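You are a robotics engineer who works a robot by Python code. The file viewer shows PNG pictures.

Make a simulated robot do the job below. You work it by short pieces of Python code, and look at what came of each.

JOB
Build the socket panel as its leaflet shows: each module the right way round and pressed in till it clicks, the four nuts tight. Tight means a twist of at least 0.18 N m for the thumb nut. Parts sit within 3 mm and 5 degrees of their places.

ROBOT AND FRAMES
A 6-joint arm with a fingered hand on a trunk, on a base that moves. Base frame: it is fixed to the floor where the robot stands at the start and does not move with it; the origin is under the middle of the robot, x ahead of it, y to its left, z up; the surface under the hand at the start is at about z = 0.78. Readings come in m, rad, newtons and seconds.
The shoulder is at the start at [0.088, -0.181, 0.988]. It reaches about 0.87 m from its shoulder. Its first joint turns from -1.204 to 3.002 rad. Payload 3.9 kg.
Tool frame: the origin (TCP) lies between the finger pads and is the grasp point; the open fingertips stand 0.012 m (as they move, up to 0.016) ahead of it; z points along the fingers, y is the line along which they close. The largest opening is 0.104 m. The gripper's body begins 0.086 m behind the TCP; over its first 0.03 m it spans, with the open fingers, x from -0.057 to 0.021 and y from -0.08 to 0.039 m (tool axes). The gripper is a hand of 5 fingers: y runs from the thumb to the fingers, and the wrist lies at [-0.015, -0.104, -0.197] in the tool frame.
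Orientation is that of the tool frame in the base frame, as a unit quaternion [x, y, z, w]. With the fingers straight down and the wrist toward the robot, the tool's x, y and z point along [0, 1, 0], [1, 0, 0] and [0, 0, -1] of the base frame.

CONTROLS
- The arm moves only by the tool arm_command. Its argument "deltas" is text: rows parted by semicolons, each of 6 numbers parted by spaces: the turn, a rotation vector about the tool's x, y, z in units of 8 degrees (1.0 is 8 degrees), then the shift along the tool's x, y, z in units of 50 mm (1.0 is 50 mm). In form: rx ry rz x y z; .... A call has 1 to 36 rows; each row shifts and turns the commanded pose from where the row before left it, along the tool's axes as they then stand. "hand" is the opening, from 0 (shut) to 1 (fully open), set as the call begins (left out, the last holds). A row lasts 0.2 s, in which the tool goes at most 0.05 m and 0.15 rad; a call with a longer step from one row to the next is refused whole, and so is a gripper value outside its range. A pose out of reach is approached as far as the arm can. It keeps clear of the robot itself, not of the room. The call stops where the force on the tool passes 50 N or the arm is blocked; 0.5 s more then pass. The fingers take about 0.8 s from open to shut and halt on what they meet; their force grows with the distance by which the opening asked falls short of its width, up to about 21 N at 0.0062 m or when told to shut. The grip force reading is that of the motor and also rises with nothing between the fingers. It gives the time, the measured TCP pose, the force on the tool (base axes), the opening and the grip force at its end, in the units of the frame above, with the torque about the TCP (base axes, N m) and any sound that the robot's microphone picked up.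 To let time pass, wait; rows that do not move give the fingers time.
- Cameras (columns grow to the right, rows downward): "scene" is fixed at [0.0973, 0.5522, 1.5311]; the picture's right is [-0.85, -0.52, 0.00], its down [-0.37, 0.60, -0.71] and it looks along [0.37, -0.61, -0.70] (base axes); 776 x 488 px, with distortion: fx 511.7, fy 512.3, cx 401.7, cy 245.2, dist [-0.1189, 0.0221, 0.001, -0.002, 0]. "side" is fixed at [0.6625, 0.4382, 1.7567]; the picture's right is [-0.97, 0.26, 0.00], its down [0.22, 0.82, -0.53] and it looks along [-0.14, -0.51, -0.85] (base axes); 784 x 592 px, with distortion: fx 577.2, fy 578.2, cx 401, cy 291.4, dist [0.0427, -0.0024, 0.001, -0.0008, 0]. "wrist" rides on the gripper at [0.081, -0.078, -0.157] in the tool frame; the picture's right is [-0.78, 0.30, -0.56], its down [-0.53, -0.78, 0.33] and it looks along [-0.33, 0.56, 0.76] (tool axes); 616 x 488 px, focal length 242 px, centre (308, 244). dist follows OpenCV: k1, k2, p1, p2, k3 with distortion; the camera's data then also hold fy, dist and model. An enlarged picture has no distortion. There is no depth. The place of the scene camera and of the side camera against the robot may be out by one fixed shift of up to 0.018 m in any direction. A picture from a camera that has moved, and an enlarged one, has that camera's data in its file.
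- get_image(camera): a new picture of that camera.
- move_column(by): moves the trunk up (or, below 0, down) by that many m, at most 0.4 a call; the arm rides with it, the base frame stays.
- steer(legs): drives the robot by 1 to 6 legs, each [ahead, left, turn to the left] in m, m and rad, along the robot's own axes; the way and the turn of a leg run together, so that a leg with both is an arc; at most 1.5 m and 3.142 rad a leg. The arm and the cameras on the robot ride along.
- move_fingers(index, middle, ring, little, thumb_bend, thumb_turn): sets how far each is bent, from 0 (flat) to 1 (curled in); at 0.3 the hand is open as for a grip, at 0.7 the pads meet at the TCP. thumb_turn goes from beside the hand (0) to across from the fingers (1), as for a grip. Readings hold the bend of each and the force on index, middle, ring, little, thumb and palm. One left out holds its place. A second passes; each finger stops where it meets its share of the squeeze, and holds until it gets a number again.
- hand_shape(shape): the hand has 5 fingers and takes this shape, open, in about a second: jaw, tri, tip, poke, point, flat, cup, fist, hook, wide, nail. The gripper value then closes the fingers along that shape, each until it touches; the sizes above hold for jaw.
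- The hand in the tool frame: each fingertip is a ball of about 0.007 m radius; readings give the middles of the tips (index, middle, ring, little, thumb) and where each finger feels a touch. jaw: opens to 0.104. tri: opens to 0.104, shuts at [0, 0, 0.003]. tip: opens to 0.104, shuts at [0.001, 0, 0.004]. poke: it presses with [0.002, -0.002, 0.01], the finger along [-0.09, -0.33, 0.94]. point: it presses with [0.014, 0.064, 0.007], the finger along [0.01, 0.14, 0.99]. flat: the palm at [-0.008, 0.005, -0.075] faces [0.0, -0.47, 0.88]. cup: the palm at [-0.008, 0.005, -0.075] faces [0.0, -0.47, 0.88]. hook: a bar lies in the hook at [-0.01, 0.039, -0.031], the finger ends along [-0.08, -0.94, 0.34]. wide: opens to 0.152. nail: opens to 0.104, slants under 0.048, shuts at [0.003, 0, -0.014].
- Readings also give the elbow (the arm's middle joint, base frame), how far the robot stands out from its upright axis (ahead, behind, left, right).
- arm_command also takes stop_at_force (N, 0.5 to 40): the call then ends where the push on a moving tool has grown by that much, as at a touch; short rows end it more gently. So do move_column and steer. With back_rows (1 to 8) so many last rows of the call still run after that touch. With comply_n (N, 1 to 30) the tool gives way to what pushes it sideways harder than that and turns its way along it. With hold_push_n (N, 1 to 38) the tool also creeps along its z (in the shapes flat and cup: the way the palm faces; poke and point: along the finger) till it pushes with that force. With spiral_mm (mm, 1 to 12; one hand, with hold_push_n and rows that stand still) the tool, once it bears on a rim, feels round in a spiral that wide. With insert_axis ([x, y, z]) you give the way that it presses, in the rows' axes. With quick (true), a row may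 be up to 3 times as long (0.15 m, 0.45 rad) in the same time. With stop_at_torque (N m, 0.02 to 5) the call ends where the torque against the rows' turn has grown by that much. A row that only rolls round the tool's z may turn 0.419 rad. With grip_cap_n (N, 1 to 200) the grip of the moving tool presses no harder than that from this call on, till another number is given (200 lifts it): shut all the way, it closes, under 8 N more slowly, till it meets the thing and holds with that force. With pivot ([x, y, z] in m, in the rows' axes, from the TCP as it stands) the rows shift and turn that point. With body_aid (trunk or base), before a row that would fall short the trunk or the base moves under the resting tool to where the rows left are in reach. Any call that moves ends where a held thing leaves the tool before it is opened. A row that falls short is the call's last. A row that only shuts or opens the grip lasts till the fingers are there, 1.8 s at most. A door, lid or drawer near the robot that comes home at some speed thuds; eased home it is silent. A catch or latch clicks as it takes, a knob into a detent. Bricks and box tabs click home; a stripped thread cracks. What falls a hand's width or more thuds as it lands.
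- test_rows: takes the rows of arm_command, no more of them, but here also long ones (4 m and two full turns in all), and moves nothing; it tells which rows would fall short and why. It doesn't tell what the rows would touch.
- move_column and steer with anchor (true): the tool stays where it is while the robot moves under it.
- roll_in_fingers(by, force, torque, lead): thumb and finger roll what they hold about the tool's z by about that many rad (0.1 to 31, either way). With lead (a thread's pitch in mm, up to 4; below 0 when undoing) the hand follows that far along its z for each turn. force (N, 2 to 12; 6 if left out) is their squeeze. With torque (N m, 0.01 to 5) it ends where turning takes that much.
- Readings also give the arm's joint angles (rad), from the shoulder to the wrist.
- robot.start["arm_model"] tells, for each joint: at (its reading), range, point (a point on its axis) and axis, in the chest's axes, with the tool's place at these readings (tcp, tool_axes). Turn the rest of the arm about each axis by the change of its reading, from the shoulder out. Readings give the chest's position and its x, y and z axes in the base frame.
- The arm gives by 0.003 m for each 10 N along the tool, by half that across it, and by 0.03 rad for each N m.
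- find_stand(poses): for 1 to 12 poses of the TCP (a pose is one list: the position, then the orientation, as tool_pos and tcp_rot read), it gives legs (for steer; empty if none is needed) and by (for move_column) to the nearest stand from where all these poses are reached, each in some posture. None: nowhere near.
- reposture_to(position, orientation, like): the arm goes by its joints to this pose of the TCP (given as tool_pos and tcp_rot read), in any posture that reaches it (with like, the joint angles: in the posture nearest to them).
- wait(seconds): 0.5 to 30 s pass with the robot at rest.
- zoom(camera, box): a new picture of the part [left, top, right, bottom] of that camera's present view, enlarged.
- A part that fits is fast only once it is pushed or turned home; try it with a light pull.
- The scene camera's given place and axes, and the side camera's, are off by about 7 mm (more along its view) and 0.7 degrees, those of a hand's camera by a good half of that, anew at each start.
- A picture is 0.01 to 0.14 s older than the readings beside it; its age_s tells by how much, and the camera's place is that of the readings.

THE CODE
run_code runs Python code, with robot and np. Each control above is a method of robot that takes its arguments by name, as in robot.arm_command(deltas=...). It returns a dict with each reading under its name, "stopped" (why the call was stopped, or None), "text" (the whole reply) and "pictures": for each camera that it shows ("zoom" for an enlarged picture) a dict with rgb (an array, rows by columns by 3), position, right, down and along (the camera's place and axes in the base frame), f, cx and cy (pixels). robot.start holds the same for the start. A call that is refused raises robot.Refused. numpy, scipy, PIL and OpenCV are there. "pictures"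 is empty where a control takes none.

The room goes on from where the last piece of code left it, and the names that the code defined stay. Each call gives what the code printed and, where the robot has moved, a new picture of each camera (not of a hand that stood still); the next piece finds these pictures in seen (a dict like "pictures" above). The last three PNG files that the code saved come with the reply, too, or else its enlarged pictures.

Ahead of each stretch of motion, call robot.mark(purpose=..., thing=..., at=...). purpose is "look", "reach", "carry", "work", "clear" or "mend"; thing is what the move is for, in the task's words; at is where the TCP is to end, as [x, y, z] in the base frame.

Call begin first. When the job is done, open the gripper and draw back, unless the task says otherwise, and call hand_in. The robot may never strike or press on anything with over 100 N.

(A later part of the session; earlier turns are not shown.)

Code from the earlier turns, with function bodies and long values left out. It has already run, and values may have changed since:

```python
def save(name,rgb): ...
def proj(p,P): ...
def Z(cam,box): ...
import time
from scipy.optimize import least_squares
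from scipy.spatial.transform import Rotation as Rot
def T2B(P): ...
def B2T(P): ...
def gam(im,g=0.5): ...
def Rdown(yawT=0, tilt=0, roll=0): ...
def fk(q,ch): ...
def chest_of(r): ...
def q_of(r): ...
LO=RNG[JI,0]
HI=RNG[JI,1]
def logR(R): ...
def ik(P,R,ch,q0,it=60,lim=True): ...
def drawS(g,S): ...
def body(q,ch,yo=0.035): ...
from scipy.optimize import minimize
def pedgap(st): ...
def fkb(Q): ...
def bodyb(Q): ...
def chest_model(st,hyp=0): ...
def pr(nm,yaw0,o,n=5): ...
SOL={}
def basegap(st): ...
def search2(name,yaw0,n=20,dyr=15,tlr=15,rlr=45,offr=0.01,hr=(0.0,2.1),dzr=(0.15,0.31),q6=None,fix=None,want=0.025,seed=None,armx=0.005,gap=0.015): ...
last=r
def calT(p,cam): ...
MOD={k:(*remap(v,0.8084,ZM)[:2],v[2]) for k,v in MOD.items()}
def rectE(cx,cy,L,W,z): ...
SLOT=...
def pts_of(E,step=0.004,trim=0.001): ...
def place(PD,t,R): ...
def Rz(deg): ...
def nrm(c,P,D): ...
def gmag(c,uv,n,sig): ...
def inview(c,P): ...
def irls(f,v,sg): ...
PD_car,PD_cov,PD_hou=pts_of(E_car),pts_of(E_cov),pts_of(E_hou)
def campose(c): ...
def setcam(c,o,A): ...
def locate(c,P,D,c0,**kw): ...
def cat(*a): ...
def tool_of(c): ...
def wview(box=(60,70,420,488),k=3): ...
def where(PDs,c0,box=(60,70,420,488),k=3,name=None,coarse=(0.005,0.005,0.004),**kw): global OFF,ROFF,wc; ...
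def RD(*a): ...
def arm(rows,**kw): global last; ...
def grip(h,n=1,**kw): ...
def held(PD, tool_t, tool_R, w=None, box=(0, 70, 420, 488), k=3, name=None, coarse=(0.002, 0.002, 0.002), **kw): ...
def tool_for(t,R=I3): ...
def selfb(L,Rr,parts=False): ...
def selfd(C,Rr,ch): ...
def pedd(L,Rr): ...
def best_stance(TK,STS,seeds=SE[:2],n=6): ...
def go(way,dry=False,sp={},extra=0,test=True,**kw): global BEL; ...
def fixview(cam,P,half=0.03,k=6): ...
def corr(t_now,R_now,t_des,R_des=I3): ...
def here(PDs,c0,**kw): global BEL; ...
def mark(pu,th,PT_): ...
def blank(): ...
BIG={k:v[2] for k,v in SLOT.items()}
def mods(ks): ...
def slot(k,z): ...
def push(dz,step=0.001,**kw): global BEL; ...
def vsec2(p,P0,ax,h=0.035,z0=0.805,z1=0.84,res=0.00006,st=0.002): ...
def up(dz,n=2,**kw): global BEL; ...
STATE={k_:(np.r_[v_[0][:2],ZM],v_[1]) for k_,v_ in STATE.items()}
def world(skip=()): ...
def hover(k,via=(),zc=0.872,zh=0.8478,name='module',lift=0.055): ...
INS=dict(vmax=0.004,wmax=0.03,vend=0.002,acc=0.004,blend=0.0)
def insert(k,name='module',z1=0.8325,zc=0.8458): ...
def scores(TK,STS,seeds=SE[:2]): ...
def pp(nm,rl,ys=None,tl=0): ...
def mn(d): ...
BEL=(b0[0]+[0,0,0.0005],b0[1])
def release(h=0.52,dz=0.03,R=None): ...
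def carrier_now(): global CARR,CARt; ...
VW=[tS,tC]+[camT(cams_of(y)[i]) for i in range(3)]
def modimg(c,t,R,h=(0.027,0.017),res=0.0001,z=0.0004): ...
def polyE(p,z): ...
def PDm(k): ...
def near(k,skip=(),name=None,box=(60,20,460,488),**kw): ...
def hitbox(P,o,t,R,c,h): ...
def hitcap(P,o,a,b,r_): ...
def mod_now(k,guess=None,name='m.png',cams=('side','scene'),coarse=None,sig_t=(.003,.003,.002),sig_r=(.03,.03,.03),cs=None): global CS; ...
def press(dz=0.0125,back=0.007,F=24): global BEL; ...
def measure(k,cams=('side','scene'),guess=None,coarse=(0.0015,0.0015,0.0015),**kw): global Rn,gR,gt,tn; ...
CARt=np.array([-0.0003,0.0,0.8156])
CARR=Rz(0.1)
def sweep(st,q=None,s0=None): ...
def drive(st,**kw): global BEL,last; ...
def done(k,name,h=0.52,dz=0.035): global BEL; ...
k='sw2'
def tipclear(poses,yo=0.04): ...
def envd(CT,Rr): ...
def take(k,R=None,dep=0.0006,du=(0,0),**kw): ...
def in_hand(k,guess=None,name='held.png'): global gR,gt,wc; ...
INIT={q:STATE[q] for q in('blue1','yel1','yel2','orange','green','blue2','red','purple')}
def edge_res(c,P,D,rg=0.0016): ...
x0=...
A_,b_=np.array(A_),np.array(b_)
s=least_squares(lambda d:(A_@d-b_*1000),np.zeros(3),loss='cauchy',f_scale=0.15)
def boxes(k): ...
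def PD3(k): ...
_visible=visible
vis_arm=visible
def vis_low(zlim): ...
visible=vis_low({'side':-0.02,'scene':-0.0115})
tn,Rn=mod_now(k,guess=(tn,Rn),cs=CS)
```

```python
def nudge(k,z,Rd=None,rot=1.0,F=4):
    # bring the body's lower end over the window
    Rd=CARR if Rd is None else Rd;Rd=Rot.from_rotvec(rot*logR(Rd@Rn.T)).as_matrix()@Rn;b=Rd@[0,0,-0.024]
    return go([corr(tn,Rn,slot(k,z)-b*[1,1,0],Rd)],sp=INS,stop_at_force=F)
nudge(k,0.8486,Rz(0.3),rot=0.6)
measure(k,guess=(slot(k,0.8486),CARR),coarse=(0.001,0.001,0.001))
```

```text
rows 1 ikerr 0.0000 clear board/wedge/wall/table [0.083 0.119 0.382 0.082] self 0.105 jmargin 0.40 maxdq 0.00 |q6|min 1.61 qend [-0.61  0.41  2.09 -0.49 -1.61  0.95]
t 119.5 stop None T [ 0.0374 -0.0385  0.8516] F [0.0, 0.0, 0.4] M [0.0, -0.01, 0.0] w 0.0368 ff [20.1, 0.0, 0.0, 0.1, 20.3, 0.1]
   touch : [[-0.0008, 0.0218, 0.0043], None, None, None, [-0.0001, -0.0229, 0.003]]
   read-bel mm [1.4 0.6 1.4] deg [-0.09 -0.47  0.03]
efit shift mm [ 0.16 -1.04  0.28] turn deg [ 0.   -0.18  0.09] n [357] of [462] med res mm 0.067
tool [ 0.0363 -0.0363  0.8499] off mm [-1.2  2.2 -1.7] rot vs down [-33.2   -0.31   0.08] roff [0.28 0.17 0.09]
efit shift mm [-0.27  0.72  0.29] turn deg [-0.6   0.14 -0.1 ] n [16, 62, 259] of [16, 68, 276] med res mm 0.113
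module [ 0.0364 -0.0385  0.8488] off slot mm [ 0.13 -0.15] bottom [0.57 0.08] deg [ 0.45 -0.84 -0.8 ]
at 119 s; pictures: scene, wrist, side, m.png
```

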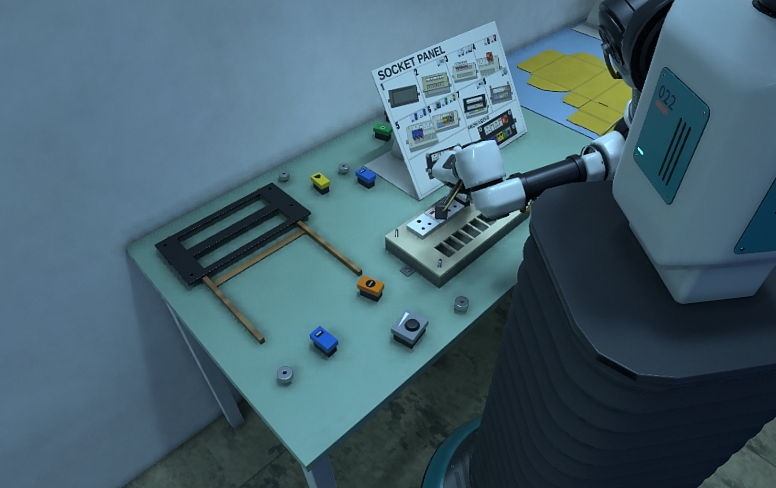

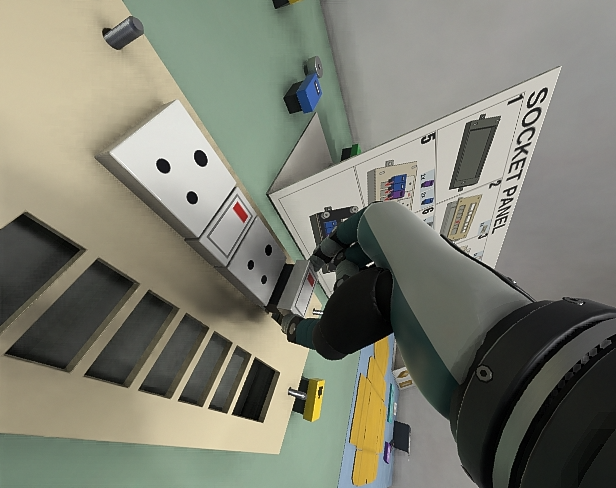

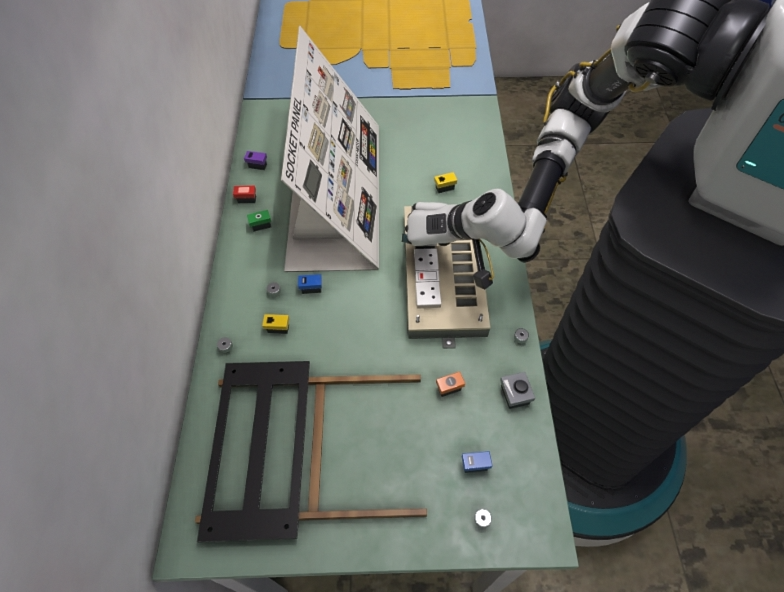

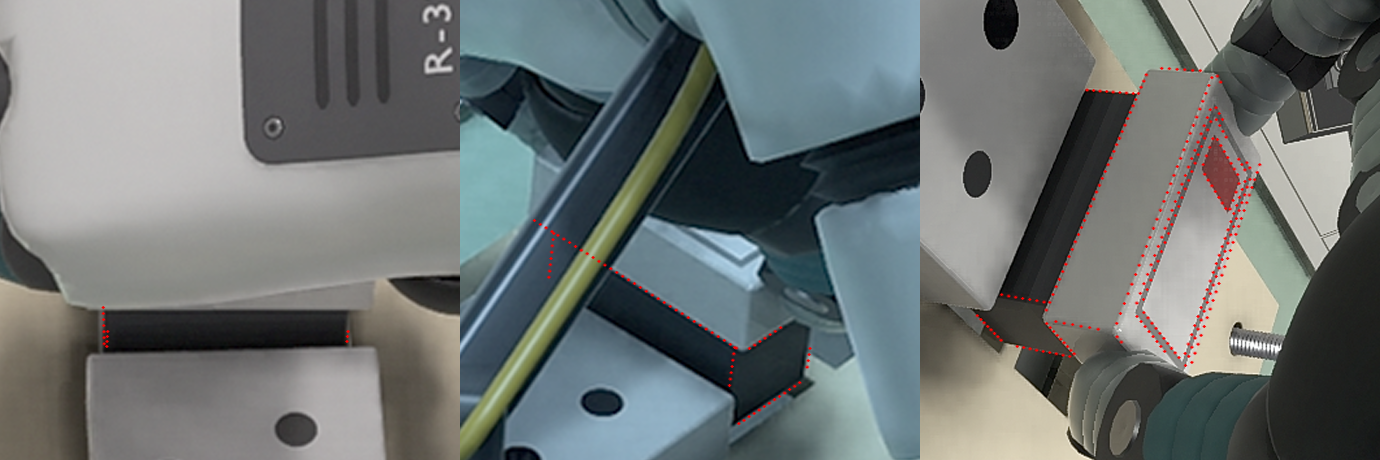

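```python
def lower(z_now,dxy=(0,0),z1=0.8325,F=7,yaw=0):
    p,R=BEL;d=np.array([dxy[0],dxy[1],0]);R1=Rz(yaw)@R
    return go([(p+d-[0,0,0.0008],R1),(p+d-[0,0,z_now-z1],R1)],sp=dict(INS,vmax=0.003),stop_at_force=F,extra=1)
mark('work','switch module',slot(k,0.83))
r=lower(tn[2],(-0.0003,-0.0001),yaw=0.3)
if r['stopped'] is None: print(press())
```

```text
rows 6 ikerr 0.0000 clear board/wedge/wall/table [0.075 0.112 0.382 0.067] self 0.104 jmargin 0.42 maxdq 0.01 |q6|min 1.55 qend [-0.61  0.38  2.03 -0.52 -1.55  0.96]
t 121.0 stop None T [ 0.0368 -0.0376  0.8362] F [-0.9, 0.8, 4.2] M [0.01, 0.04, -0.04] w 0.0361 ff [19.7, 0.0, 0.0, 0.0, 21.4, 0.1]
   touch : [[-0.0009, 0.0219, 0.0035], None, None, None, [-0.0009, -0.023, 0.0024]]
   read-bel mm [-0.3  1.1  0.9] deg [-0.46  0.17  0.28]
t 123.5 stop None T [ 0.0357 -0.036   0.8296] F [-1.6, 2.2, 4.4] M [-0.01, -0.03, 0.0] w 0.0363 ff [18.9, 0.1, 0.0, 0.0, 21.4, 0.1]
   touch : [[-0.0008, 0.0211, 0.0045], None, None, None, [-0.0013, -0.0238, 0.0032]]
   heard : snap
snap
at 124 s; pictures: scene, wrist, side
```

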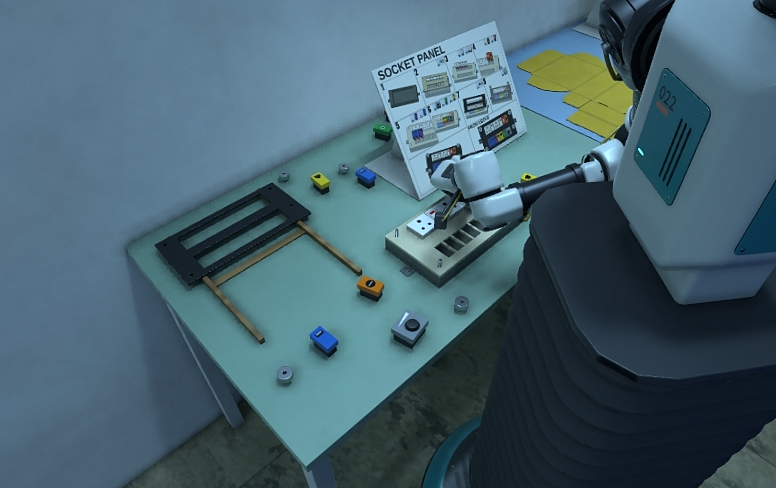

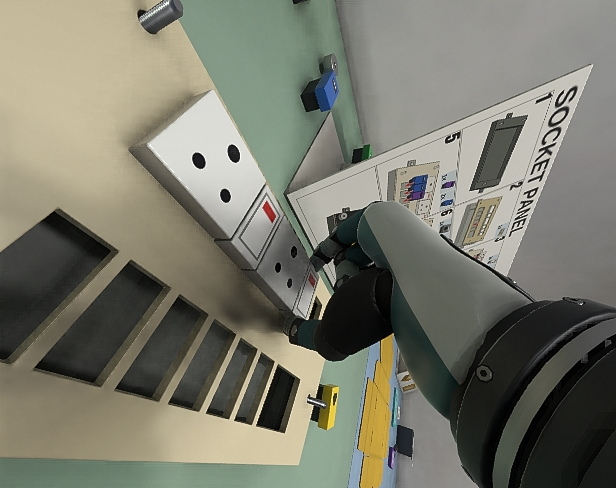

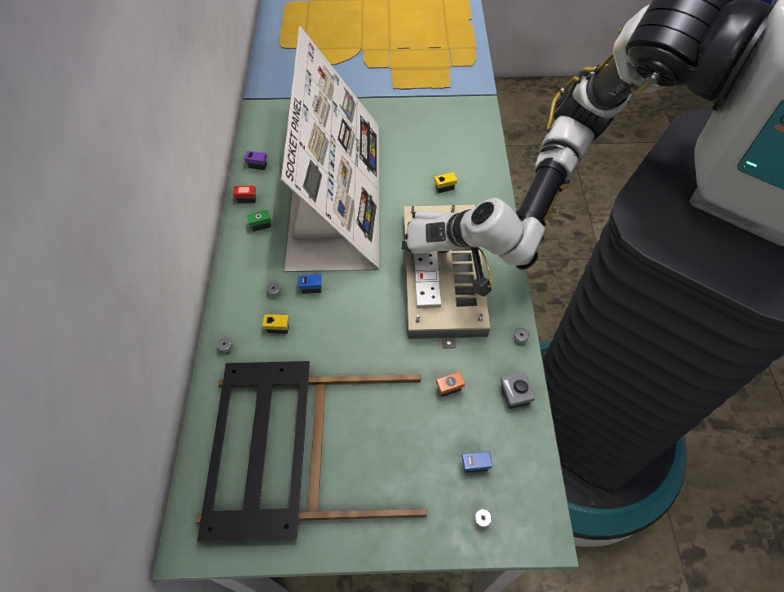

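```python
visible=vis_arm
done(k,'switch module',dz=0.04)
vs,vc=carrier_now()
here([place(PD_car,CARt,CARR)],CARt,box=(0,130,460,488),sig_r=(.003,.003,.003))
def drawarm(g,name):
    C_,R_,p_,_=body(q_of(last),chest_of(last));C_=B2T(C_);d=BEL[0]-B2T(p_);w=np.r_[np.linspace(0,0.5,9),np.linspace(0.5,1,8),np.ones(len(C_)-17)]
    save(name,drawS(g,list(zip(C_+d*w[:,None],R_))));print('model-true at tcp',-d)
drawarm(calT(Z('side',[395,60,655,300]),'side'),'g1.png');drawarm(calT(Z('scene',[410,90,650,240]),'scene'),'g2.png')
t0=time.time()
for nm,yaw0,sd in(('red',-90,(9,26,-15)),('red',90,(7,-15,12)),('purple',90,(-5,-19,10))):
    SOL[nm,yaw0]=search2(nm,yaw0,n=12,seed=sd,dzr=(0.18,0.31),gap=0.02,armx=0.0);pr(nm,yaw0,SOL[nm,yaw0],6);print(time.time()-t0)
```

```text
t 125.7 stop None T [ 0.0358 -0.036   0.8298] F [-0.4, -0.2, 0.4] M [-0.02, 0.03, 0.01] w 0.0547 ff [0.2, 0.1, 0.0, 0.0, 0.1, 0.0]
   mean force : [-0.18, -0.11, 0.87]
   tips [[-0.0002, 0.0347, 0.0038], [-0.0089, -0.0049, -0.0475], [-0.001, -0.0362, 0.0031]] gripF 0.0
rows 3 ikerr 0.0000 clear board/wedge/wall/table [0.079 0.115 0.382 0.074] self 0.105 jmargin 0.36 maxdq 0.06 |q6|min 1.56 qend [-0.64  0.46  2.15 -0.45 -1.65  0.96]
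t 126.9 stop None T [ 0.0358 -0.0368  0.8691] F [1.1, 0.1, 0.8] M [-0.01, 0.0, -0.01] w 0.0546 ff [0.0, 0.0, 0.1, 0.0, 0.1, 0.2]
   read-bel mm [-1.4  1.9 -1.7] deg [-0.13  0.19  0.2 ]
efit shift mm [ 0.36 -0.26 -0.28] turn deg [-0.01 -0.06  0.07] n [385, 413] of [466, 466] med res mm 0.093
carrier [0.0007 0.0004 0.8156] 0.04112041368267212
efit shift mm [-0.56 -1.88  0.15] turn deg [ 0.01 -0.11 -0.01] n [410] of [486] med res mm 0.060
tool [ 0.0358 -0.0365  0.8681] off mm [ 0.   0.3 -1. ] rot vs down [-33.28  -0.21   0.7 ] roff [0.04 0.09 0.06]
model-true at tcp [-0.0017  0.      0.0039]
model-true at tcp [-0.0017  0.      0.0039]
red -90 cl 0.014 st [-0.35 -0.26  1.57  0.25] q [-1.03  1.5   0.9  -1.53  0.93 -0.33] tilt/roll/dyaw [ 8. 23. -3.] off -0.003
red -90 cl 0.014 st [-0.35 -0.26  1.57  0.25] q [-1.03  1.5   0.9  -1.53  0.93 -0.34] tilt/roll/dyaw [ 8. 23. -3.] off -0.003
red -90 cl -0.030 st [-0.39 -0.03  1.34  0.31] q [-0.21  1.01  0.47  0.9  -0.88  2.12] tilt/roll/dyaw [12. 15.  7.] off -0.004
red -90 cl -0.030 st [-0.39 -0.02  0.74  0.25] q [ 1.01  0.7   0.15  2.74  0.99 -1.11] tilt/roll/dyaw [-1. 23.  2.] off -0.001
red -90 cl -0.030 st [-0.39 -0.01  0.73  0.25] q [ 1.02  0.69  0.15  2.74  0.99 -1.13] tilt/roll/dyaw [-1. 23.  3.] off -0.001
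red -90 cl -0.030 st [-0.44 -0.07  1.33  0.18] q [-1.03  1.58  0.86  1.78 -0.81  2.35] tilt/roll/dyaw [ 9. 15.  4.] off -0.003
11.419040441513062
red 90 cl 0.019 st [-0.36 -0.27  1.42  0.25] q [-0.49  1.36  0.78  2.44 -0.8  -1.83] tilt/roll/dyaw [ 10. -16.  15.] off 0.002
red 90 cl 0.019 st [-0.37 -0.28  1.48  0.24] q [-0.55  1.36  0.66  2.57 -0.85 -1.92] tilt/roll/dyaw [ 10. -16.  15.] off 0.002
red 90 cl 0.019 st [-0.36 -0.27  1.42  0.23] q [-0.66  1.47  0.79  2.72 -0.78 -1.92] tilt/roll/dyaw [ 10. -16.  15.] off 0.002
red 90 cl 0.018 st [-0.36 -0.26  1.44  0.26] q [-0.52  1.34  0.79  2.35 -0.79 -1.68] tilt/roll/dyaw [ 13. -13.  12.] off -0.004
red 90 cl 0.001 st [-0.36 -0.27  1.44  0.2 ] q [-1.03  1.44  0.68 -0.06  0.9   1.26] tilt/roll/dyaw [15. -5.  2.] off -0.004
red 90 cl -0.022 st [-0.37 -0.28  1.33  0.23] q [ 0.16  1.11  0.15 -1.    1.12  1.17] tilt/roll/dyaw [-0. -9. -1.] off -0.000
22.070952892303467
purple 90 cl 0.025 st [-0.39 -0.31  0.99  0.18] q [ 0.14  1.11  0.71 -1.01  0.9   1.27] tilt/roll/dyaw [ -7. -20.   8.] off -0.003
purple 90 cl 0.025 st [-0.39 -0.3   1.04  0.18] q [-0.12  1.19  0.79 -0.68  0.8   1.18] tilt/roll/dyaw [ -8. -20.   8.] off -0.003
purple 90 cl 0.025 st [-0.39 -0.3   1.    0.18] q [ 0.11  1.12  0.72 -0.98  0.88  1.26] tilt/roll/dyaw [ -7. -20.   8.] off -0.003
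purple 90 cl 0.025 st [-0.39 -0.3   1.04  0.18] q [-0.14  1.2   0.8  -0.65  0.77  1.16] tilt/roll/dyaw [ -9. -21.   7.] off -0.002
purple 90 cl 0.025 st [-0.39 -0.31  0.97  0.18] q [ 0.21  1.09  0.69 -1.09  0.92  1.28] tilt/roll/dyaw [ -7. -20.   8.] off -0.003
purple 90 cl 0.025 st [-0.39 -0.3   1.02  0.18] q [ 0.02  1.15  0.75 -0.86  0.84  1.23] tilt/roll/dyaw [ -7. -20.   8.] off -0.002
28.84763479232788
at 127 s; pictures: scene, wrist, side, g1.png, g2.png
```

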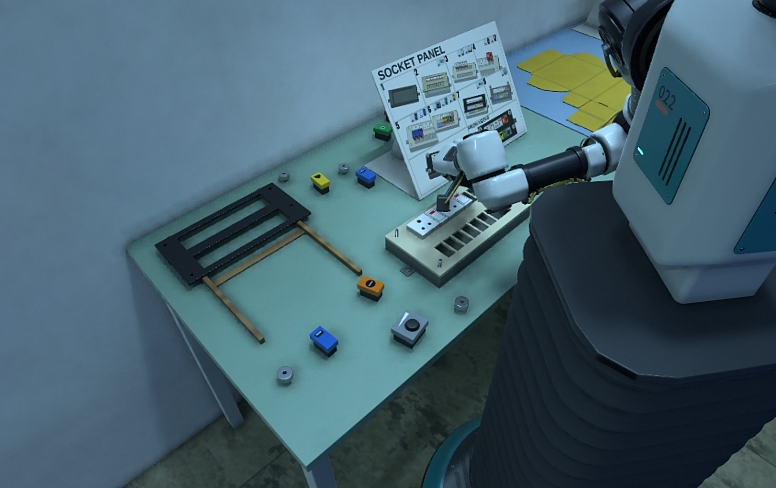

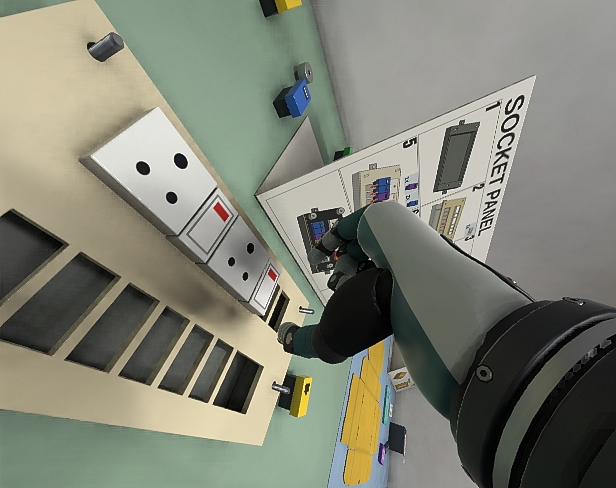

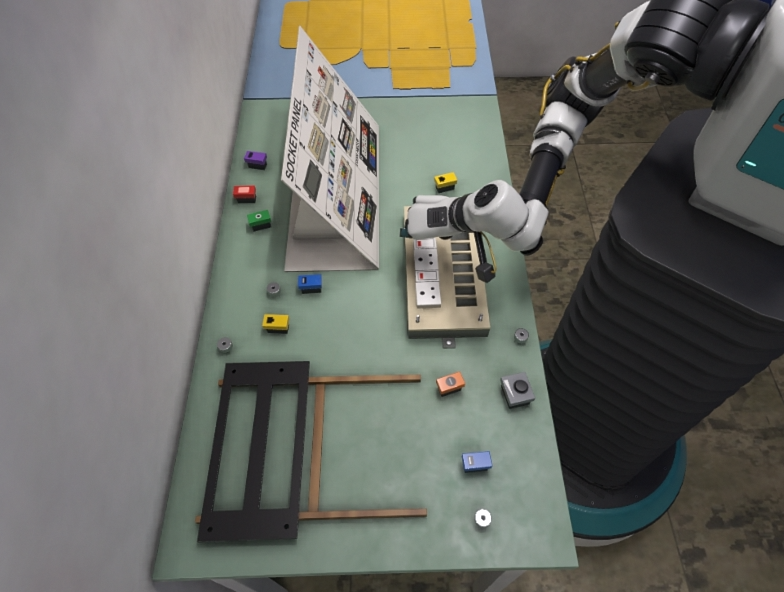

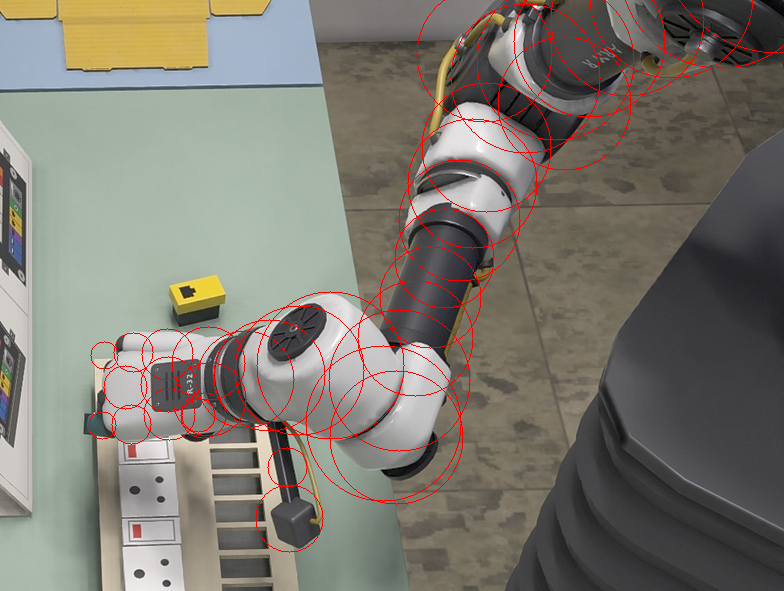

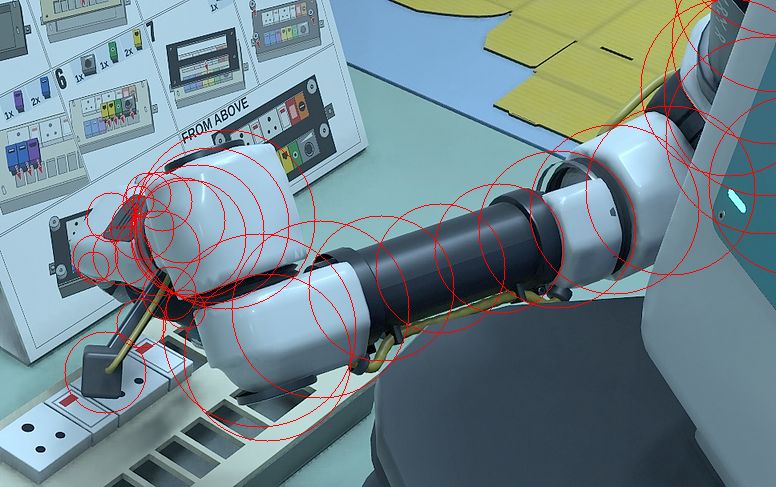

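```python
ARR=np.r_[[.06,.055,.048,.048,.05,.055,.055],[.05,.05],[.046,.046,.04,.032,.032,.038,.044,.046],[.042,.05,.044,.038]]
def body(q,ch,yo=0.035):
    L,Rr=bodyb(np.asarray(q,float)[None]);p,R,_,_=fk(q,ch);return L[0]@ch[1].T+ch[0],Rr,p,R
t0=time.time()
for dyr,tlr,dzr in((5,4,(0.298,0.3)),(5,4,(0.2,0.3)),(10,5,(0.298,0.3)),(10,5,(0.2,0.3))):
    o=search2('red',90,n=5,seed=(tlr,-15,dyr),dyr=dyr,tlr=tlr,dzr=dzr,gap=0.02,armx=0.004,offr=0.012,q6=-1);SOL['red',dyr,dzr]=o;print(dyr,tlr,dzr);pr('red',90,o,2);print(time.time()-t0)
```

```text
5 4 (0.298, 0.3)
red 90 cl 0.011 st [-0.35 -0.26  1.54  0.3 ] q [-0.27  1.15  0.31  2.42 -0.97 -1.93] tilt/roll/dyaw [  4. -12.   5.] off -0.004
red 90 cl 0.011 st [-0.35 -0.26  1.54  0.3 ] q [-0.27  1.15  0.31  2.42 -0.97 -1.93] tilt/roll/dyaw [  4. -12.   5.] off -0.004
3.4177792072296143
5 4 (0.2, 0.3)
red 90 cl 0.014 st [-0.36 -0.26  1.46  0.28] q [-0.27  1.22  0.52  2.33 -0.96 -1.74] tilt/roll/dyaw [ 4. -9.  5.] off -0.011
red 90 cl 0.004 st [-0.36 -0.27  1.38  0.2 ] q [-1.03  1.6   0.7  -2.74 -0.84 -2.15] tilt/roll/dyaw [ -2. -16.   2.] off 0.005
6.2470996379852295
10 5 (0.298, 0.3)
red 90 cl 0.012 st [-0.35 -0.26  1.52  0.3 ] q [-0.24  1.15  0.33  2.36 -0.97 -1.92] tilt/roll/dyaw [  5. -13.   6.] off -0.004
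red 90 cl -0.027 st [-0.35 -0.2   1.57  0.3 ] q [-1.    1.2   0.68 -2.74 -0.52 -2.37] tilt/roll/dyaw [  1. -25. -10.] off 0.011
9.459035634994507
10 5 (0.2, 0.3)
red 90 cl 0.015 st [-0.36 -0.27  1.44  0.27] q [-0.35  1.26  0.61  2.41 -0.9  -1.84] tilt/roll/dyaw [  5. -13.  10.] off -0.003
red 90 cl 0.015 st [-0.37 -0.28  1.47  0.23] q [-0.49  1.36  0.6   2.63 -0.92 -1.87] tilt/roll/dyaw [  5. -13.  10.] off -0.003
12.01332974433899
at 127 s; pictures: none, as the robot has not moved
```

```python
SR=(-0.36,-0.265,1.45,0.25);print(pedgap(SR).min(),basegap(SR))
t0=time.time()
for nm,yaw0,sd in(('red',90,(4,-12,6)),('purple',90,(0,-15,6)),('purple',-90,(5,22,-6)),('green',90,(4,-8,6)),('green',-90,(0,0,0))):
    o=search2(nm,yaw0,n=10,seed=sd,dyr=7,tlr=5,fix=SR,gap=0.0,armx=0.004,offr=0.01);SOL[nm,yaw0,'R']=o
    seen_=[];o2=[]
    for v in o:
        if all(np.abs(v[4:10]-u).max()>0.3 for u in seen_): seen_.append(v[4:10]);o2.append(v)
    pr(nm,yaw0,o2,3)
print(time.time()-t0)
chR=chest_model(SR)
for nm,ang in(('red',(96,4,-12)),('purple',(96,0,-18)),('green',(96,4,-8))):
    for z in(0.835,0.87):
        for sd in([-0.5,0.7,2.0,0,-1,0],[-0.5,0.7,2.0,2,-1,-2],[-0.5,0.7,2.0,-1,1,1],[-0.5,0.7,2.0,2.5,1,2.5]):
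            q,e=ik(T2B((*SLOT[nm][:2],z)),Rdown(*ang),chR,np.array(sd))
            if e<1e-3: print(nm,z,q.round(2),selfb(*bodyb(q[None])).round(3))
```

```text
0.024306098172997975 [0.0229 0.056  0.494 ]
red 90 cl 0.015 st [-0.36 -0.26  1.45  0.25] q [-0.49  1.33  0.64  2.57 -0.89 -1.78] tilt/roll/dyaw [  5. -10.   7.] off -0.008
red 90 cl -0.026 st [-0.36 -0.26  1.45  0.25] q [-0.91  1.22  0.85  0.24  0.59  0.77] tilt/roll/dyaw [ -0. -18.  -2.] off -0.001
red 90 cl -0.027 st [-0.36 -0.27  1.45  0.25] q [-0.16  1.11  0.16 -0.76  1.08  1.17] tilt/roll/dyaw [ 5. -9. -1.] off 0.001
purple 90 cl 0.010 st [-0.36 -0.27  1.45  0.25] q [-1.03  1.3   0.6  -2.74 -0.83 -2.18] tilt/roll/dyaw [ -4. -15.   2.] off 0.005
purple 90 cl 0.009 st [-0.36 -0.26  1.45  0.25] q [-0.46  1.23  0.27  2.74 -1.13 -1.83] tilt/roll/dyaw [ 0. -5.  4.] off -0.005
purple 90 cl -0.016 st [-0.36 -0.27  1.45  0.25] q [-0.76  1.04  0.44  0.06  1.02  0.86] tilt/roll/dyaw [ -5. -11.   7.] off -0.002
purple -90 cl 0.009 st [-0.36 -0.26  1.45  0.25] q [-0.9   1.45  0.85 -1.6   1.03 -0.56] tilt/roll/dyaw [ 5. 16.  7.] off -0.010
purple -90 cl -0.028 st [-0.36 -0.26  1.45  0.25] q [-0.36  1.18  0.95  1.03 -1.49  2.75] tilt/roll/dyaw [ 0. 11. -0.] off -0.000
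purple -90 cl -0.035 st [-0.36 -0.27  1.45  0.25] q [-1.03  1.52  1.2   1.55 -1.    2.88] tilt/roll/dyaw [ 5. 11.  7.] off -0.007
green 90 cl 0.009 st [-0.36 -0.26  1.45  0.25] q [-0.3   1.29  0.75  2.36 -0.98 -1.81] tilt/roll/dyaw [  2. -10.   4.] off -0.001
green 90 cl -0.022 st [-0.36 -0.27  1.45  0.25] q [-0.    1.09  0.21 -0.93  1.21  1.04] tilt/roll/dyaw [ 1. -7. -1.] off 0.000
green 90 cl -0.026 st [-0.36 -0.26  1.45  0.25] q [-0.81  1.26  0.93 -0.03  0.62  0.74] tilt/roll/dyaw [  3. -20.  -1.] off -0.001
green -90 cl -0.012 st [-0.36 -0.26  1.45  0.25] q [ 0.52  1.06  0.37 -2.74  1.53 -1.37] tilt/roll/dyaw [ 5. -6. -1.] off 0.001
green -90 cl -0.037 st [-0.36 -0.27  1.45  0.25] q [ 0.31  0.84  0.8   0.23 -1.7   2.22] tilt/roll/dyaw [-5.  3. -0.] off -0.000
37.31993746757507
purple 0.835 [-0.33  0.15  2.3  -0.04 -1.22 -0.23] [0.03]
purple 0.87 [-0.3   0.18  2.39 -0.02 -1.35 -0.21] [0.039]
purple 0.87 [-1.15  2.09  2.34 -0.27 -1.04  1.91] [0.122]
green 0.835 [-0.68  0.62  2.44  0.18 -1.07  0.25] [0.087]
green 0.87 [-0.9   1.14  2.5   0.04 -0.93  0.85] [0.096]
at 127 s; pictures: none, as the robot has not moved
```

```python
from scipy.sparse import lil_matrix,csr_matrix
from scipy.sparse.linalg import spsolve
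FING=[((0,0.028,0.004),0.012),((0,-0.028,0.004),0.012),((0,0.036,-0.018),0.011),((-0.009,0.02,-0.036),0.013),((-0.03,0.018,-0.042),0.013),((-0.009,0.035,-0.055),0.012),((-0.03,0.035,-0.06),0.012)]
def allspheres(Q,ch,extra):
    L,Rr=bodyb(Q);p,R,_,_=fkb(Q);ex=np.array([e[0] for e in extra]);L2=np.concatenate([L,ex@R.transpose(0,2,1)+p[:,None]],1)
    return L,Rr,B2T(L2@ch[1].T+ch[0]),np.r_[Rr,[e[1] for e in extra]],B2T(p@ch[1].T+ch[0])
def dists(Q,ch,extra):
    L,Rr,C,R2,tp=allspheres(Q,ch,extra);N,M=C.shape[:2];e=envd(C.reshape(-1,3),np.tile(R2,N)).reshape(4,N,M)
    hb=np.linalg.norm(np.maximum(np.abs(C-[0,0,0.79])-[0.075,0.15,0.045],0),axis=2)-R2
    return e[:3].min(0),np.minimum(e[3],hb),selfb(L,Rr,True),tp
def plan(Q0,ch,extra=FING,want=0.035,its=60,free_low=4,wl=1.0,q2max=1.5,verbose=True,tab=0.02):
    Q=Q0.copy();N=len(Q);sg=np.sign(Q0[-1,4])
    ramp=np.minimum(1,np.minimum(np.arange(N),np.arange(N)[::-1])/free_low)[:,None]
    def feat(Q):
        e,t_,sf,tp=dists(Q,ch,extra)
        r=[np.maximum(want-e,0)**1.5*60,np.maximum(tab-t_,0)*8*ramp,np.maximum(0.015-sf,0)*10,np.maximum(0.15-(Q-LO),0)*2,np.maximum(0.15-(HI-Q),0)*2,np.maximum(Q[:,1:2]-q2max,0)*3,np.maximum(0.35-Q[:,2:3],0)*2,np.maximum(0.45-sg*Q[:,4:5],0)*2]
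        return np.hstack(r),np.hstack([Q*0.35,tp*3*wl])
    D1=np.diff(np.eye(N),axis=0);D2=np.diff(np.eye(N),2,axis=0)*2;DD=np.vstack([D1,D2])*np.sqrt(N/30);G=DD.T@DD
    def cost(Q): a,b=feat(Q);return (a**2).sum()+((DD@b)**2).sum()
    lam=0.01;c=cost(Q)
    for it in range(its):
        a,b=feat(Q);Ja=np.empty(a.shape+(6,));Jb=np.empty(b.shape+(6,))
        for j in range(6):
            a2,b2=feat(Q+np.eye(6)[j]*1e-5);Ja[...,j]=(a2-a)/1e-5;Jb[...,j]=(b2-b)/1e-5
        H=np.einsum('nm,nki,mkj->nimj',G,Jb,Jb);g=np.einsum('nki,nk->ni',Jb,G@b)+np.einsum('nki,nk->ni',Ja,a);Ha=np.einsum('nki,nkj->nij',Ja,Ja)
        for n in range(N): H[n,:,n]+=Ha[n]
        H=H[1:-1,:,1:-1].reshape((N-2)*6,-1);g=g[1:-1].ravel()
        for tr in range(8):
            Q2=Q.copy();Q2[1:-1]-=np.linalg.solve(H+lam*np.eye(len(g)),g).reshape(-1,6);c2=cost(Q2)
            if c2<c: break
            lam*=4
        else: break
        Q=Q2;lam=max(lam/3,1e-5);dc=c-c2;c=c2
        if dc<1e-6: break
    if verbose: rep(Q,ch,extra,'cost %.3f'%c)
    return Q
def dense(Q,k=4): return np.stack([np.interp(np.arange((len(Q)-1)*k+1)/k,np.arange(len(Q)),Q[:,j]) for j in range(6)],1)
def rep(Q,ch,extra=FING,tag=''):
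    Qd=dense(Q);e,t_,sf,tp=dists(Qd,ch,extra);i=np.unravel_index(e.argmin(),e.shape)
    print(tag,'env %.3f at %.2f sph %d'%(e.min(),i[0]/len(Qd),i[1]),'table %.3f self %.3f jm %.2f q2max %.2f q4min %.2f |q6|min %.2f len %.2f'%(t_.min(),sf.min(),np.minimum(Qd-LO,HI-Qd).min(),Qd[:,1].max(),Qd[:,2].min(),np.abs(Qd[:,4]).min(),np.linalg.norm(np.diff(tp,axis=0),axis=1).sum()))
def through(qs,N=40):
    qs=np.array(qs);s_=np.r_[0,np.cumsum(np.linalg.norm(np.diff(qs,axis=0),axis=1)+0.1)];return np.stack([np.interp(np.linspace(0,s_[-1],N),s_,qs[:,j]) for j in range(6)],1)
v=SOL['red',90,'R'][0];m=MOD['red'];RG=Rdown(m[2]+97,5,-10);PG=np.array([m[0]-0.007,m[1],0.812])
qg,e=ik(T2B(PG+[0,0,0.03]),RG,chR,v[4:10]);print(qg,e,dists(qg[None],chR,FING)[0].min())
qa=q_of(last);print(qa,B2T(fk(qa,chR)[0]))
cands=[]
for P,ang,sd in[((0.33,0.0,1.12),(90,-70,0),qg),((0.38,-0.05,1.1),(90,-50,0),qg),((0.38,-0.15,1.12),(90,-20,0),qg),((0.40,0.05,1.0),(90,-50,0),qg)]:
    q,e=ik(T2B(P),Rdown(*ang),chR,sd);print(P,q.round(2),round(e,4));cands.append(q)
qs0=ik(T2B((0.04,0.0,0.95)),Rdown(30,0,0),chR,np.array([-0.3,0.5,2,0,-1.7,1]))[0];print(qs0)
PL=[]
for qm in cands:
    Q=plan(through([qs0,(qs0+qm)/2+[0.3,0,0,0,0,0],qm,qg]),chR);PL.append(Q)
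```

```text
[-0.8453  1.4983  0.6718  2.8623 -0.8983 -1.8875] 0.05256787590939175 0.004535054676214664
[-0.644  0.461  2.166 -0.461 -1.656  0.956] [ 0.0991 -0.1722  0.815 ]
(0.33, 0.0, 1.12) [ 2.28  1.58  0.03  1.2  -1.67 -1.97] 0.2365
(0.38, -0.05, 1.1) [-0.11  1.5   0.21  2.86 -1.59 -1.63] 0.1437
(0.38, -0.15, 1.12) [-0.74  1.72  0.03  2.86 -1.86 -1.45] 0.176
(0.4, 0.05, 1.0) [ 0.24  1.27  0.46  2.86 -1.18 -1.74] 0.0
[-0.24    0.6308  2.5091  0.0039 -1.8922  1.2169]
cost 1.243 env 0.005 at 0.99 sph 18 table -0.007 self 0.145 jm 0.00 q2max 1.51 q4min 0.67 |q6|min 0.82 len 0.75
cost 2.475 env 0.005 at 0.99 sph 18 table -0.023 self 0.145 jm 0.00 q2max 1.52 q4min 0.49 |q6|min 0.90 len 1.16
cost 2.632 env 0.005 at 0.99 sph 18 table -0.024 self 0.145 jm 0.00 q2max 1.52 q4min 0.34 |q6|min 0.90 len 1.16
cost 1.204 env 0.005 at 0.99 sph 18 table -0.007 self 0.145 jm 0.00 q2max 1.51 q4min 0.67 |q6|min 0.85 len 0.65
at 127 s; pictures: none, as the robot has not moved
```

```python
def search3(name,yaw0,v0,dyr=7,tlr=5,offr=0.01,dzr=(0.2,0.3),gap=0.022,fix=None,want=0.025,jm=0.2,lift=0.04,ch=None,it=80):
    m=MOD[name];u=np.array([np.cos(np.radians(m[2])),np.sin(np.radians(m[2])),0]);rd=np.radians
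    def chest(v): return ch if ch is not None else chest_model(v[:4])
    def tgt(v):
        R=Rdown(m[2]+yaw0+np.degrees(v[14]),np.degrees(v[10]),np.degrees(v[11]));return T2B(np.array([m[0],m[1],0.808])+u*v[13])-R@[0,0,0.0036],R
    def eq(v):
        c=chest(v);p,R,_,_=fkb(np.array([v[4:10],v[15:21]]));p=p@c[1].T+c[0];P,Rt=tgt(v);return np.r_[p[0]-P,0.2*logR(c[1]@R[0]@Rt.T),p[1,2]-P[2]-lift]
    def ineq(v):
        c=chest(v);Q=np.array([v[4:10],v[15:21]]);e,t_,sf,tp=dists(Q,c,FING);p,R,_,_=fkb(Q)
        return np.r_[e.ravel()-v[12],t_[:,:32].ravel()-0.005,pedgap(v[:4])-gap,basegap(v)-gap,0.008**2*100-100*((tp[1]-tp[0])[:2]**2).sum(),rd(14)**2-(logR(R[0].T@R[1])**2).sum()]
    jb=[(l+jm,h-jm) for l,h in zip(LO,HI)];jb[1]=(jb[1][0],1.46);jb[2]=(0.4,jb[2][1])
    bd=[(-0.6,-0.3),(-0.8,0.6),(0,2.1),dzr]+jb+[(-rd(tlr),rd(tlr)),(-rd(50),rd(50)),(-0.2,want),(-offr,offr),(-rd(dyr),rd(dyr))]+jb
    if fix is not None: bd[:4]=[(f-1e-5,f+1e-5) for f in fix]
    v=np.clip(np.r_[v0[:15],v0[4:10] if len(v0)==15 else v0[15:]],*np.array(bd).T)
    s=minimize(lambda v:-v[12]+0.004*v[11]**2+0.05*(v[10]**2+v[14]**2)+10*v[13]**2+0.001*((v[15:]-v[4:10])**2).sum(),v,method='SLSQP',bounds=bd,constraints=[dict(type='eq',fun=eq),dict(type='ineq',fun=ineq)],options=dict(maxiter=it,ftol=1e-7))
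    v=s.x;print('ok' if np.abs(eq(v)).max()<1e-3 and ineq(v).min()>-1e-3 else 'BAD',end=' ');pr(name,yaw0,[v]);print('    hover q',v[15:].round(2));return v
t0=time.time()
V1=search3('red',90,SOL['red',90,'R'][0]);V2=search3('red',90,V1,dyr=12,tlr=6);V3=search3('red',-90,SOL['red',-90][0],jm=0.12);print(time.time()-t0)
```

```text
ok red 90 cl 0.016 st [-0.36 -0.27  1.39  0.26] q [-0.17  1.24  0.64  2.17 -0.94 -1.65] tilt/roll/dyaw [  5. -10.   7.] off -0.008
    hover q [-0.47  1.43  0.9   2.23 -0.86 -1.57]
ok red 90 cl 0.017 st [-0.36 -0.27  1.38  0.26] q [-0.23  1.26  0.68  2.21 -0.91 -1.72] tilt/roll/dyaw [  6. -14.  10.] off -0.003
    hover q [-0.5   1.46  0.93  2.23 -0.83 -1.6 ]
ok red -90 cl 0.014 st [-0.35 -0.16  1.57  0.27] q [-1.03  1.36  0.84 -1.66  0.94 -0.32] tilt/roll/dyaw [ 4. 25. -7.] off -0.002
    hover q [-0.97  1.41  0.81 -1.75  1.17 -0.13]
10.759517431259155
at 127 s; pictures: none, as the robot has not moved
```

```python
def valid(Q,ch,extra,mg,sg,q2max=1.5):
    e,t_,sf,tp=dists(Q,ch,extra);return (e.min(1)>mg)&(t_.min(1)>0.004)&(sf.min(1)>0.0)&(np.minimum(Q-LO,HI-Q).min(1)>0.1)&(Q[:,1]<q2max)&(Q[:,2]>0.3)&(sg*Q[:,4]>0.35)
WQ=np.array([1,1.3,0.8,0.45,0.5,0.3])
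def rrt(qa,qb,ch,extra=FING,mg=0.012,tmax=25,seed=0):
    rg=np.random.default_rng(seed);sg=np.sign(qb[4]);T_=[[qa[None].copy(),[-1]],[qb[None].copy(),[-1]]];t0=time.time();lo=np.maximum(LO+0.1,np.minimum(qa,qb)-1.3);hi=np.minimum(HI-0.1,np.maximum(qa,qb)+1.3);hi[1]=1.5
    if sg<0: hi[4]=-0.35
    else: lo[4]=0.35
    def ext(t,q,maxl=9):
        i=np.argmin((((t[0]-q)*WQ)**2).sum(1));a=t[0][i];L=np.linalg.norm((q-a)*WQ);l=min(L,maxl);n=max(2,int(l/0.012));S_=a+(q-a)*(np.arange(1,n+1)/n*l/L)[:,None]
        ok=valid(S_,ch,extra,mg,sg);k_=n if ok.all() else np.argmin(ok)
        if k_==0: return None,False
        t[0]=np.vstack([t[0],S_[k_-1]]);t[1].append(i);return len(t[1])-1,k_==n and l==L
    it=0
    while time.time()-t0<tmax:
        a,b=T_[it%2],T_[1-it%2];q=rg.uniform(lo,hi) if rg.random()<0.4 else a[0][rg.integers(len(a[0]))]+rg.normal(size=6)*0.15/WQ;i,_=ext(a,q,0.35)
        if i is not None:
            j,ok=ext(b,a[0][i])
            if ok:
                def br(t,i):
                    o=[]
                    while i>=0: o.append(t[0][i]);i=t[1][i]
                    return o
                P_=br(a,i)[::-1]+br(b,j)[1:];P_=np.array(P_ if it%2==0 else P_[::-1])
                out=[0]
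                while out[-1]<len(P_)-1:
                    for j in range(len(P_)-1,out[-1],-1):
                        n=max(2,int(np.linalg.norm((P_[j]-P_[out[-1]])*WQ)/0.012))
                        if j==out[-1]+1 or valid(np.linspace(P_[out[-1]],P_[j],n),ch,extra,mg,sg).all(): out.append(j);break
                return P_[out]
        it+=1
    print('no path',len(T_[0][1]),len(T_[1][1]));return None
SR=tuple(V1[:4]);chR=chest_model(SR);print(SR)
qs0=ik(T2B((0.05,0.06,0.90)),Rdown(30,0,0),chR,np.array([-0.3,0.5,2,0,-1.7,1]))[0];print(qs0,valid(np.array([qs0,V1[15:]]),chR,FING,0.012,-1))
PL=[]
for sd in range(3):
    P_=rrt(qs0,V1[15:],chR,seed=sd)
    if P_ is None: continue
    Q=plan(through(P_,40),chR);PL.append(Q);print(dists(Q,chR,FING)[3][::4].round(2).tolist())
```

```text
(np.float64(-0.3640525957150678), np.float64(-0.2706660882380502), np.float64(1.3875750716838362), np.float64(0.2641613661618196))
[ 0.0316  0.2079  2.0875 -0.2851 -1.6564  0.824 ] [ True  True]
cost 0.294 env 0.016 at 0.99 sph 18 table 0.012 self 0.050 jm 0.32 q2max 1.44 q4min 0.90 |q6|min 0.86 len 0.57
[[0.05, 0.06, 0.9], [0.11, 0.07, 0.91], [0.18, 0.07, 0.91], [0.24, 0.06, 0.92], [0.29, 0.05, 0.94], [0.34, 0.02, 0.94], [0.37, -0.02, 0.94], [0.38, -0.07, 0.93], [0.4, -0.11, 0.9], [0.4, -0.15, 0.86]]
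cost 0.294 env 0.016 at 0.99 sph 18 table 0.012 self 0.050 jm 0.32 q2max 1.44 q4min 0.90 |q6|min 0.86 len 0.57
[[0.05, 0.06, 0.9], [0.11, 0.07, 0.91], [0.18, 0.07, 0.91], [0.24, 0.06, 0.92], [0.29, 0.05, 0.94], [0.34, 0.02, 0.94], [0.37, -0.02, 0.94], [0.38, -0.07, 0.93], [0.4, -0.11, 0.9], [0.4, -0.15, 0.86]]
cost 0.294 env 0.016 at 0.99 sph 18 table 0.012 self 0.050 jm 0.32 q2max 1.44 q4min 0.90 |q6|min 0.86 len 0.57
[[0.05, 0.06, 0.9], [0.11, 0.07, 0.91], [0.18, 0.07, 0.91], [0.24, 0.06, 0.92], [0.29, 0.05, 0.94], [0.34, 0.02, 0.94], [0.37, -0.02, 0.94], [0.38, -0.07, 0.93], [0.4, -0.11, 0.9], [0.4, -0.15, 0.86]]
at 127 s; pictures: none, as the robot has not moved
```

```python
STS=[(X,Y,np.radians(h),0.264) for X in np.arange(-0.54,-0.355,0.02) for Y in np.arange(-0.42,-0.05,0.025) for h in(50,60,70,80,90,100)]
STS=[s for s in STS if pedgap(s).min()>0.022 and basegap(s).min()>0.02];print(len(STS))
SE3=np.array([[0.3,0.6,1.4,0,-1.2,0],[-0.5,0.7,2.0,0,-1,0]])
RP={'s':((0.036,-0.065,0.835),Rdown(97,5,-10)),'u':((0.036,-0.065,0.875),Rdown(97,5,-10))}
best_stance(RP,STS,seeds=SE3,n=3)
best_stance({**RP,**{a+'2':b for a,b in pp('orange',0).items()}},STS,seeds=SE3,n=5)
best_stance(pp('orange',0),STS,seeds=SE3,n=3)
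VP=search3('purple',90,SOL['purple',90][0],dzr=(0.2,0.3));VP2=search3('purple',90,VP,dzr=(0.263,0.265))
```

```text
713
[-0.54  -0.42   1.396  0.264] 0.121 {'s': 0.135, 'u': 0.121}
[-0.52  -0.42   1.396  0.264] 0.111 {'s': 0.125, 'u': 0.111}
[-0.54  -0.395  1.396  0.264] 0.11 {'s': 0.124, 'u': 0.11}
[-0.54  -0.195  1.047  0.264] 0.041 {'s': 0.093, 'u': 0.079, 'p2': 0.042, 'pu2': 0.041, 's2': 0.078, 'u2': 0.064}
[-0.54  -0.22   1.047  0.264] 0.039 {'s': 0.098, 'u': 0.085, 'p2': 0.04, 'pu2': 0.039, 's2': 0.076, 'u2': 0.06}
[-0.46  -0.295  1.222  0.264] 0.038 {'s': 0.068, 'u': 0.054, 'p2': 0.04, 'pu2': 0.039, 's2': 0.055, 'u2': 0.038}
[-0.52  -0.195  1.047  0.264] 0.036 {'s': 0.082, 'u': 0.069, 'p2': 0.037, 'pu2': 0.036, 's2': 0.075, 'u2': 0.059}
[-0.44  -0.295  1.222  0.264] 0.034 {'s': 0.06, 'u': 0.046, 'p2': 0.036, 'pu2': 0.034, 's2': 0.054, 'u2': 0.037}
[-0.54  -0.245  1.222  0.264] 0.062 {'p': 0.062, 'pu': 0.062, 's': 0.074, 'u': 0.063}
[-0.54  -0.22   1.222  0.264] 0.061 {'p': 0.065, 'pu': 0.065, 's': 0.077, 'u': 0.061}
[-0.52  -0.295  1.396  0.264] 0.059 {'p': 0.064, 'pu': 0.08, 's': 0.07, 'u': 0.059}
ok purple 90 cl 0.018 st [-0.39 -0.3   1.02  0.2 ] q [ 0.03  1.12  0.75 -0.96  0.77  1.24] tilt/roll/dyaw [ -5. -23.   7.] off 0.001
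    hover q [ 0.09  1.17  0.7  -0.91  0.93  1.05]
ok purple 90 cl 0.003 st [-0.39 -0.3   1.12  0.26] q [-0.09  1.02  0.59 -0.76  0.74  1.  ] tilt/roll/dyaw [ -5. -23.   7.] off -0.007
    hover q [-0.11  1.1   0.61 -0.74  0.83  1.02]
at 127 s; pictures: none, as the robot has not moved
```

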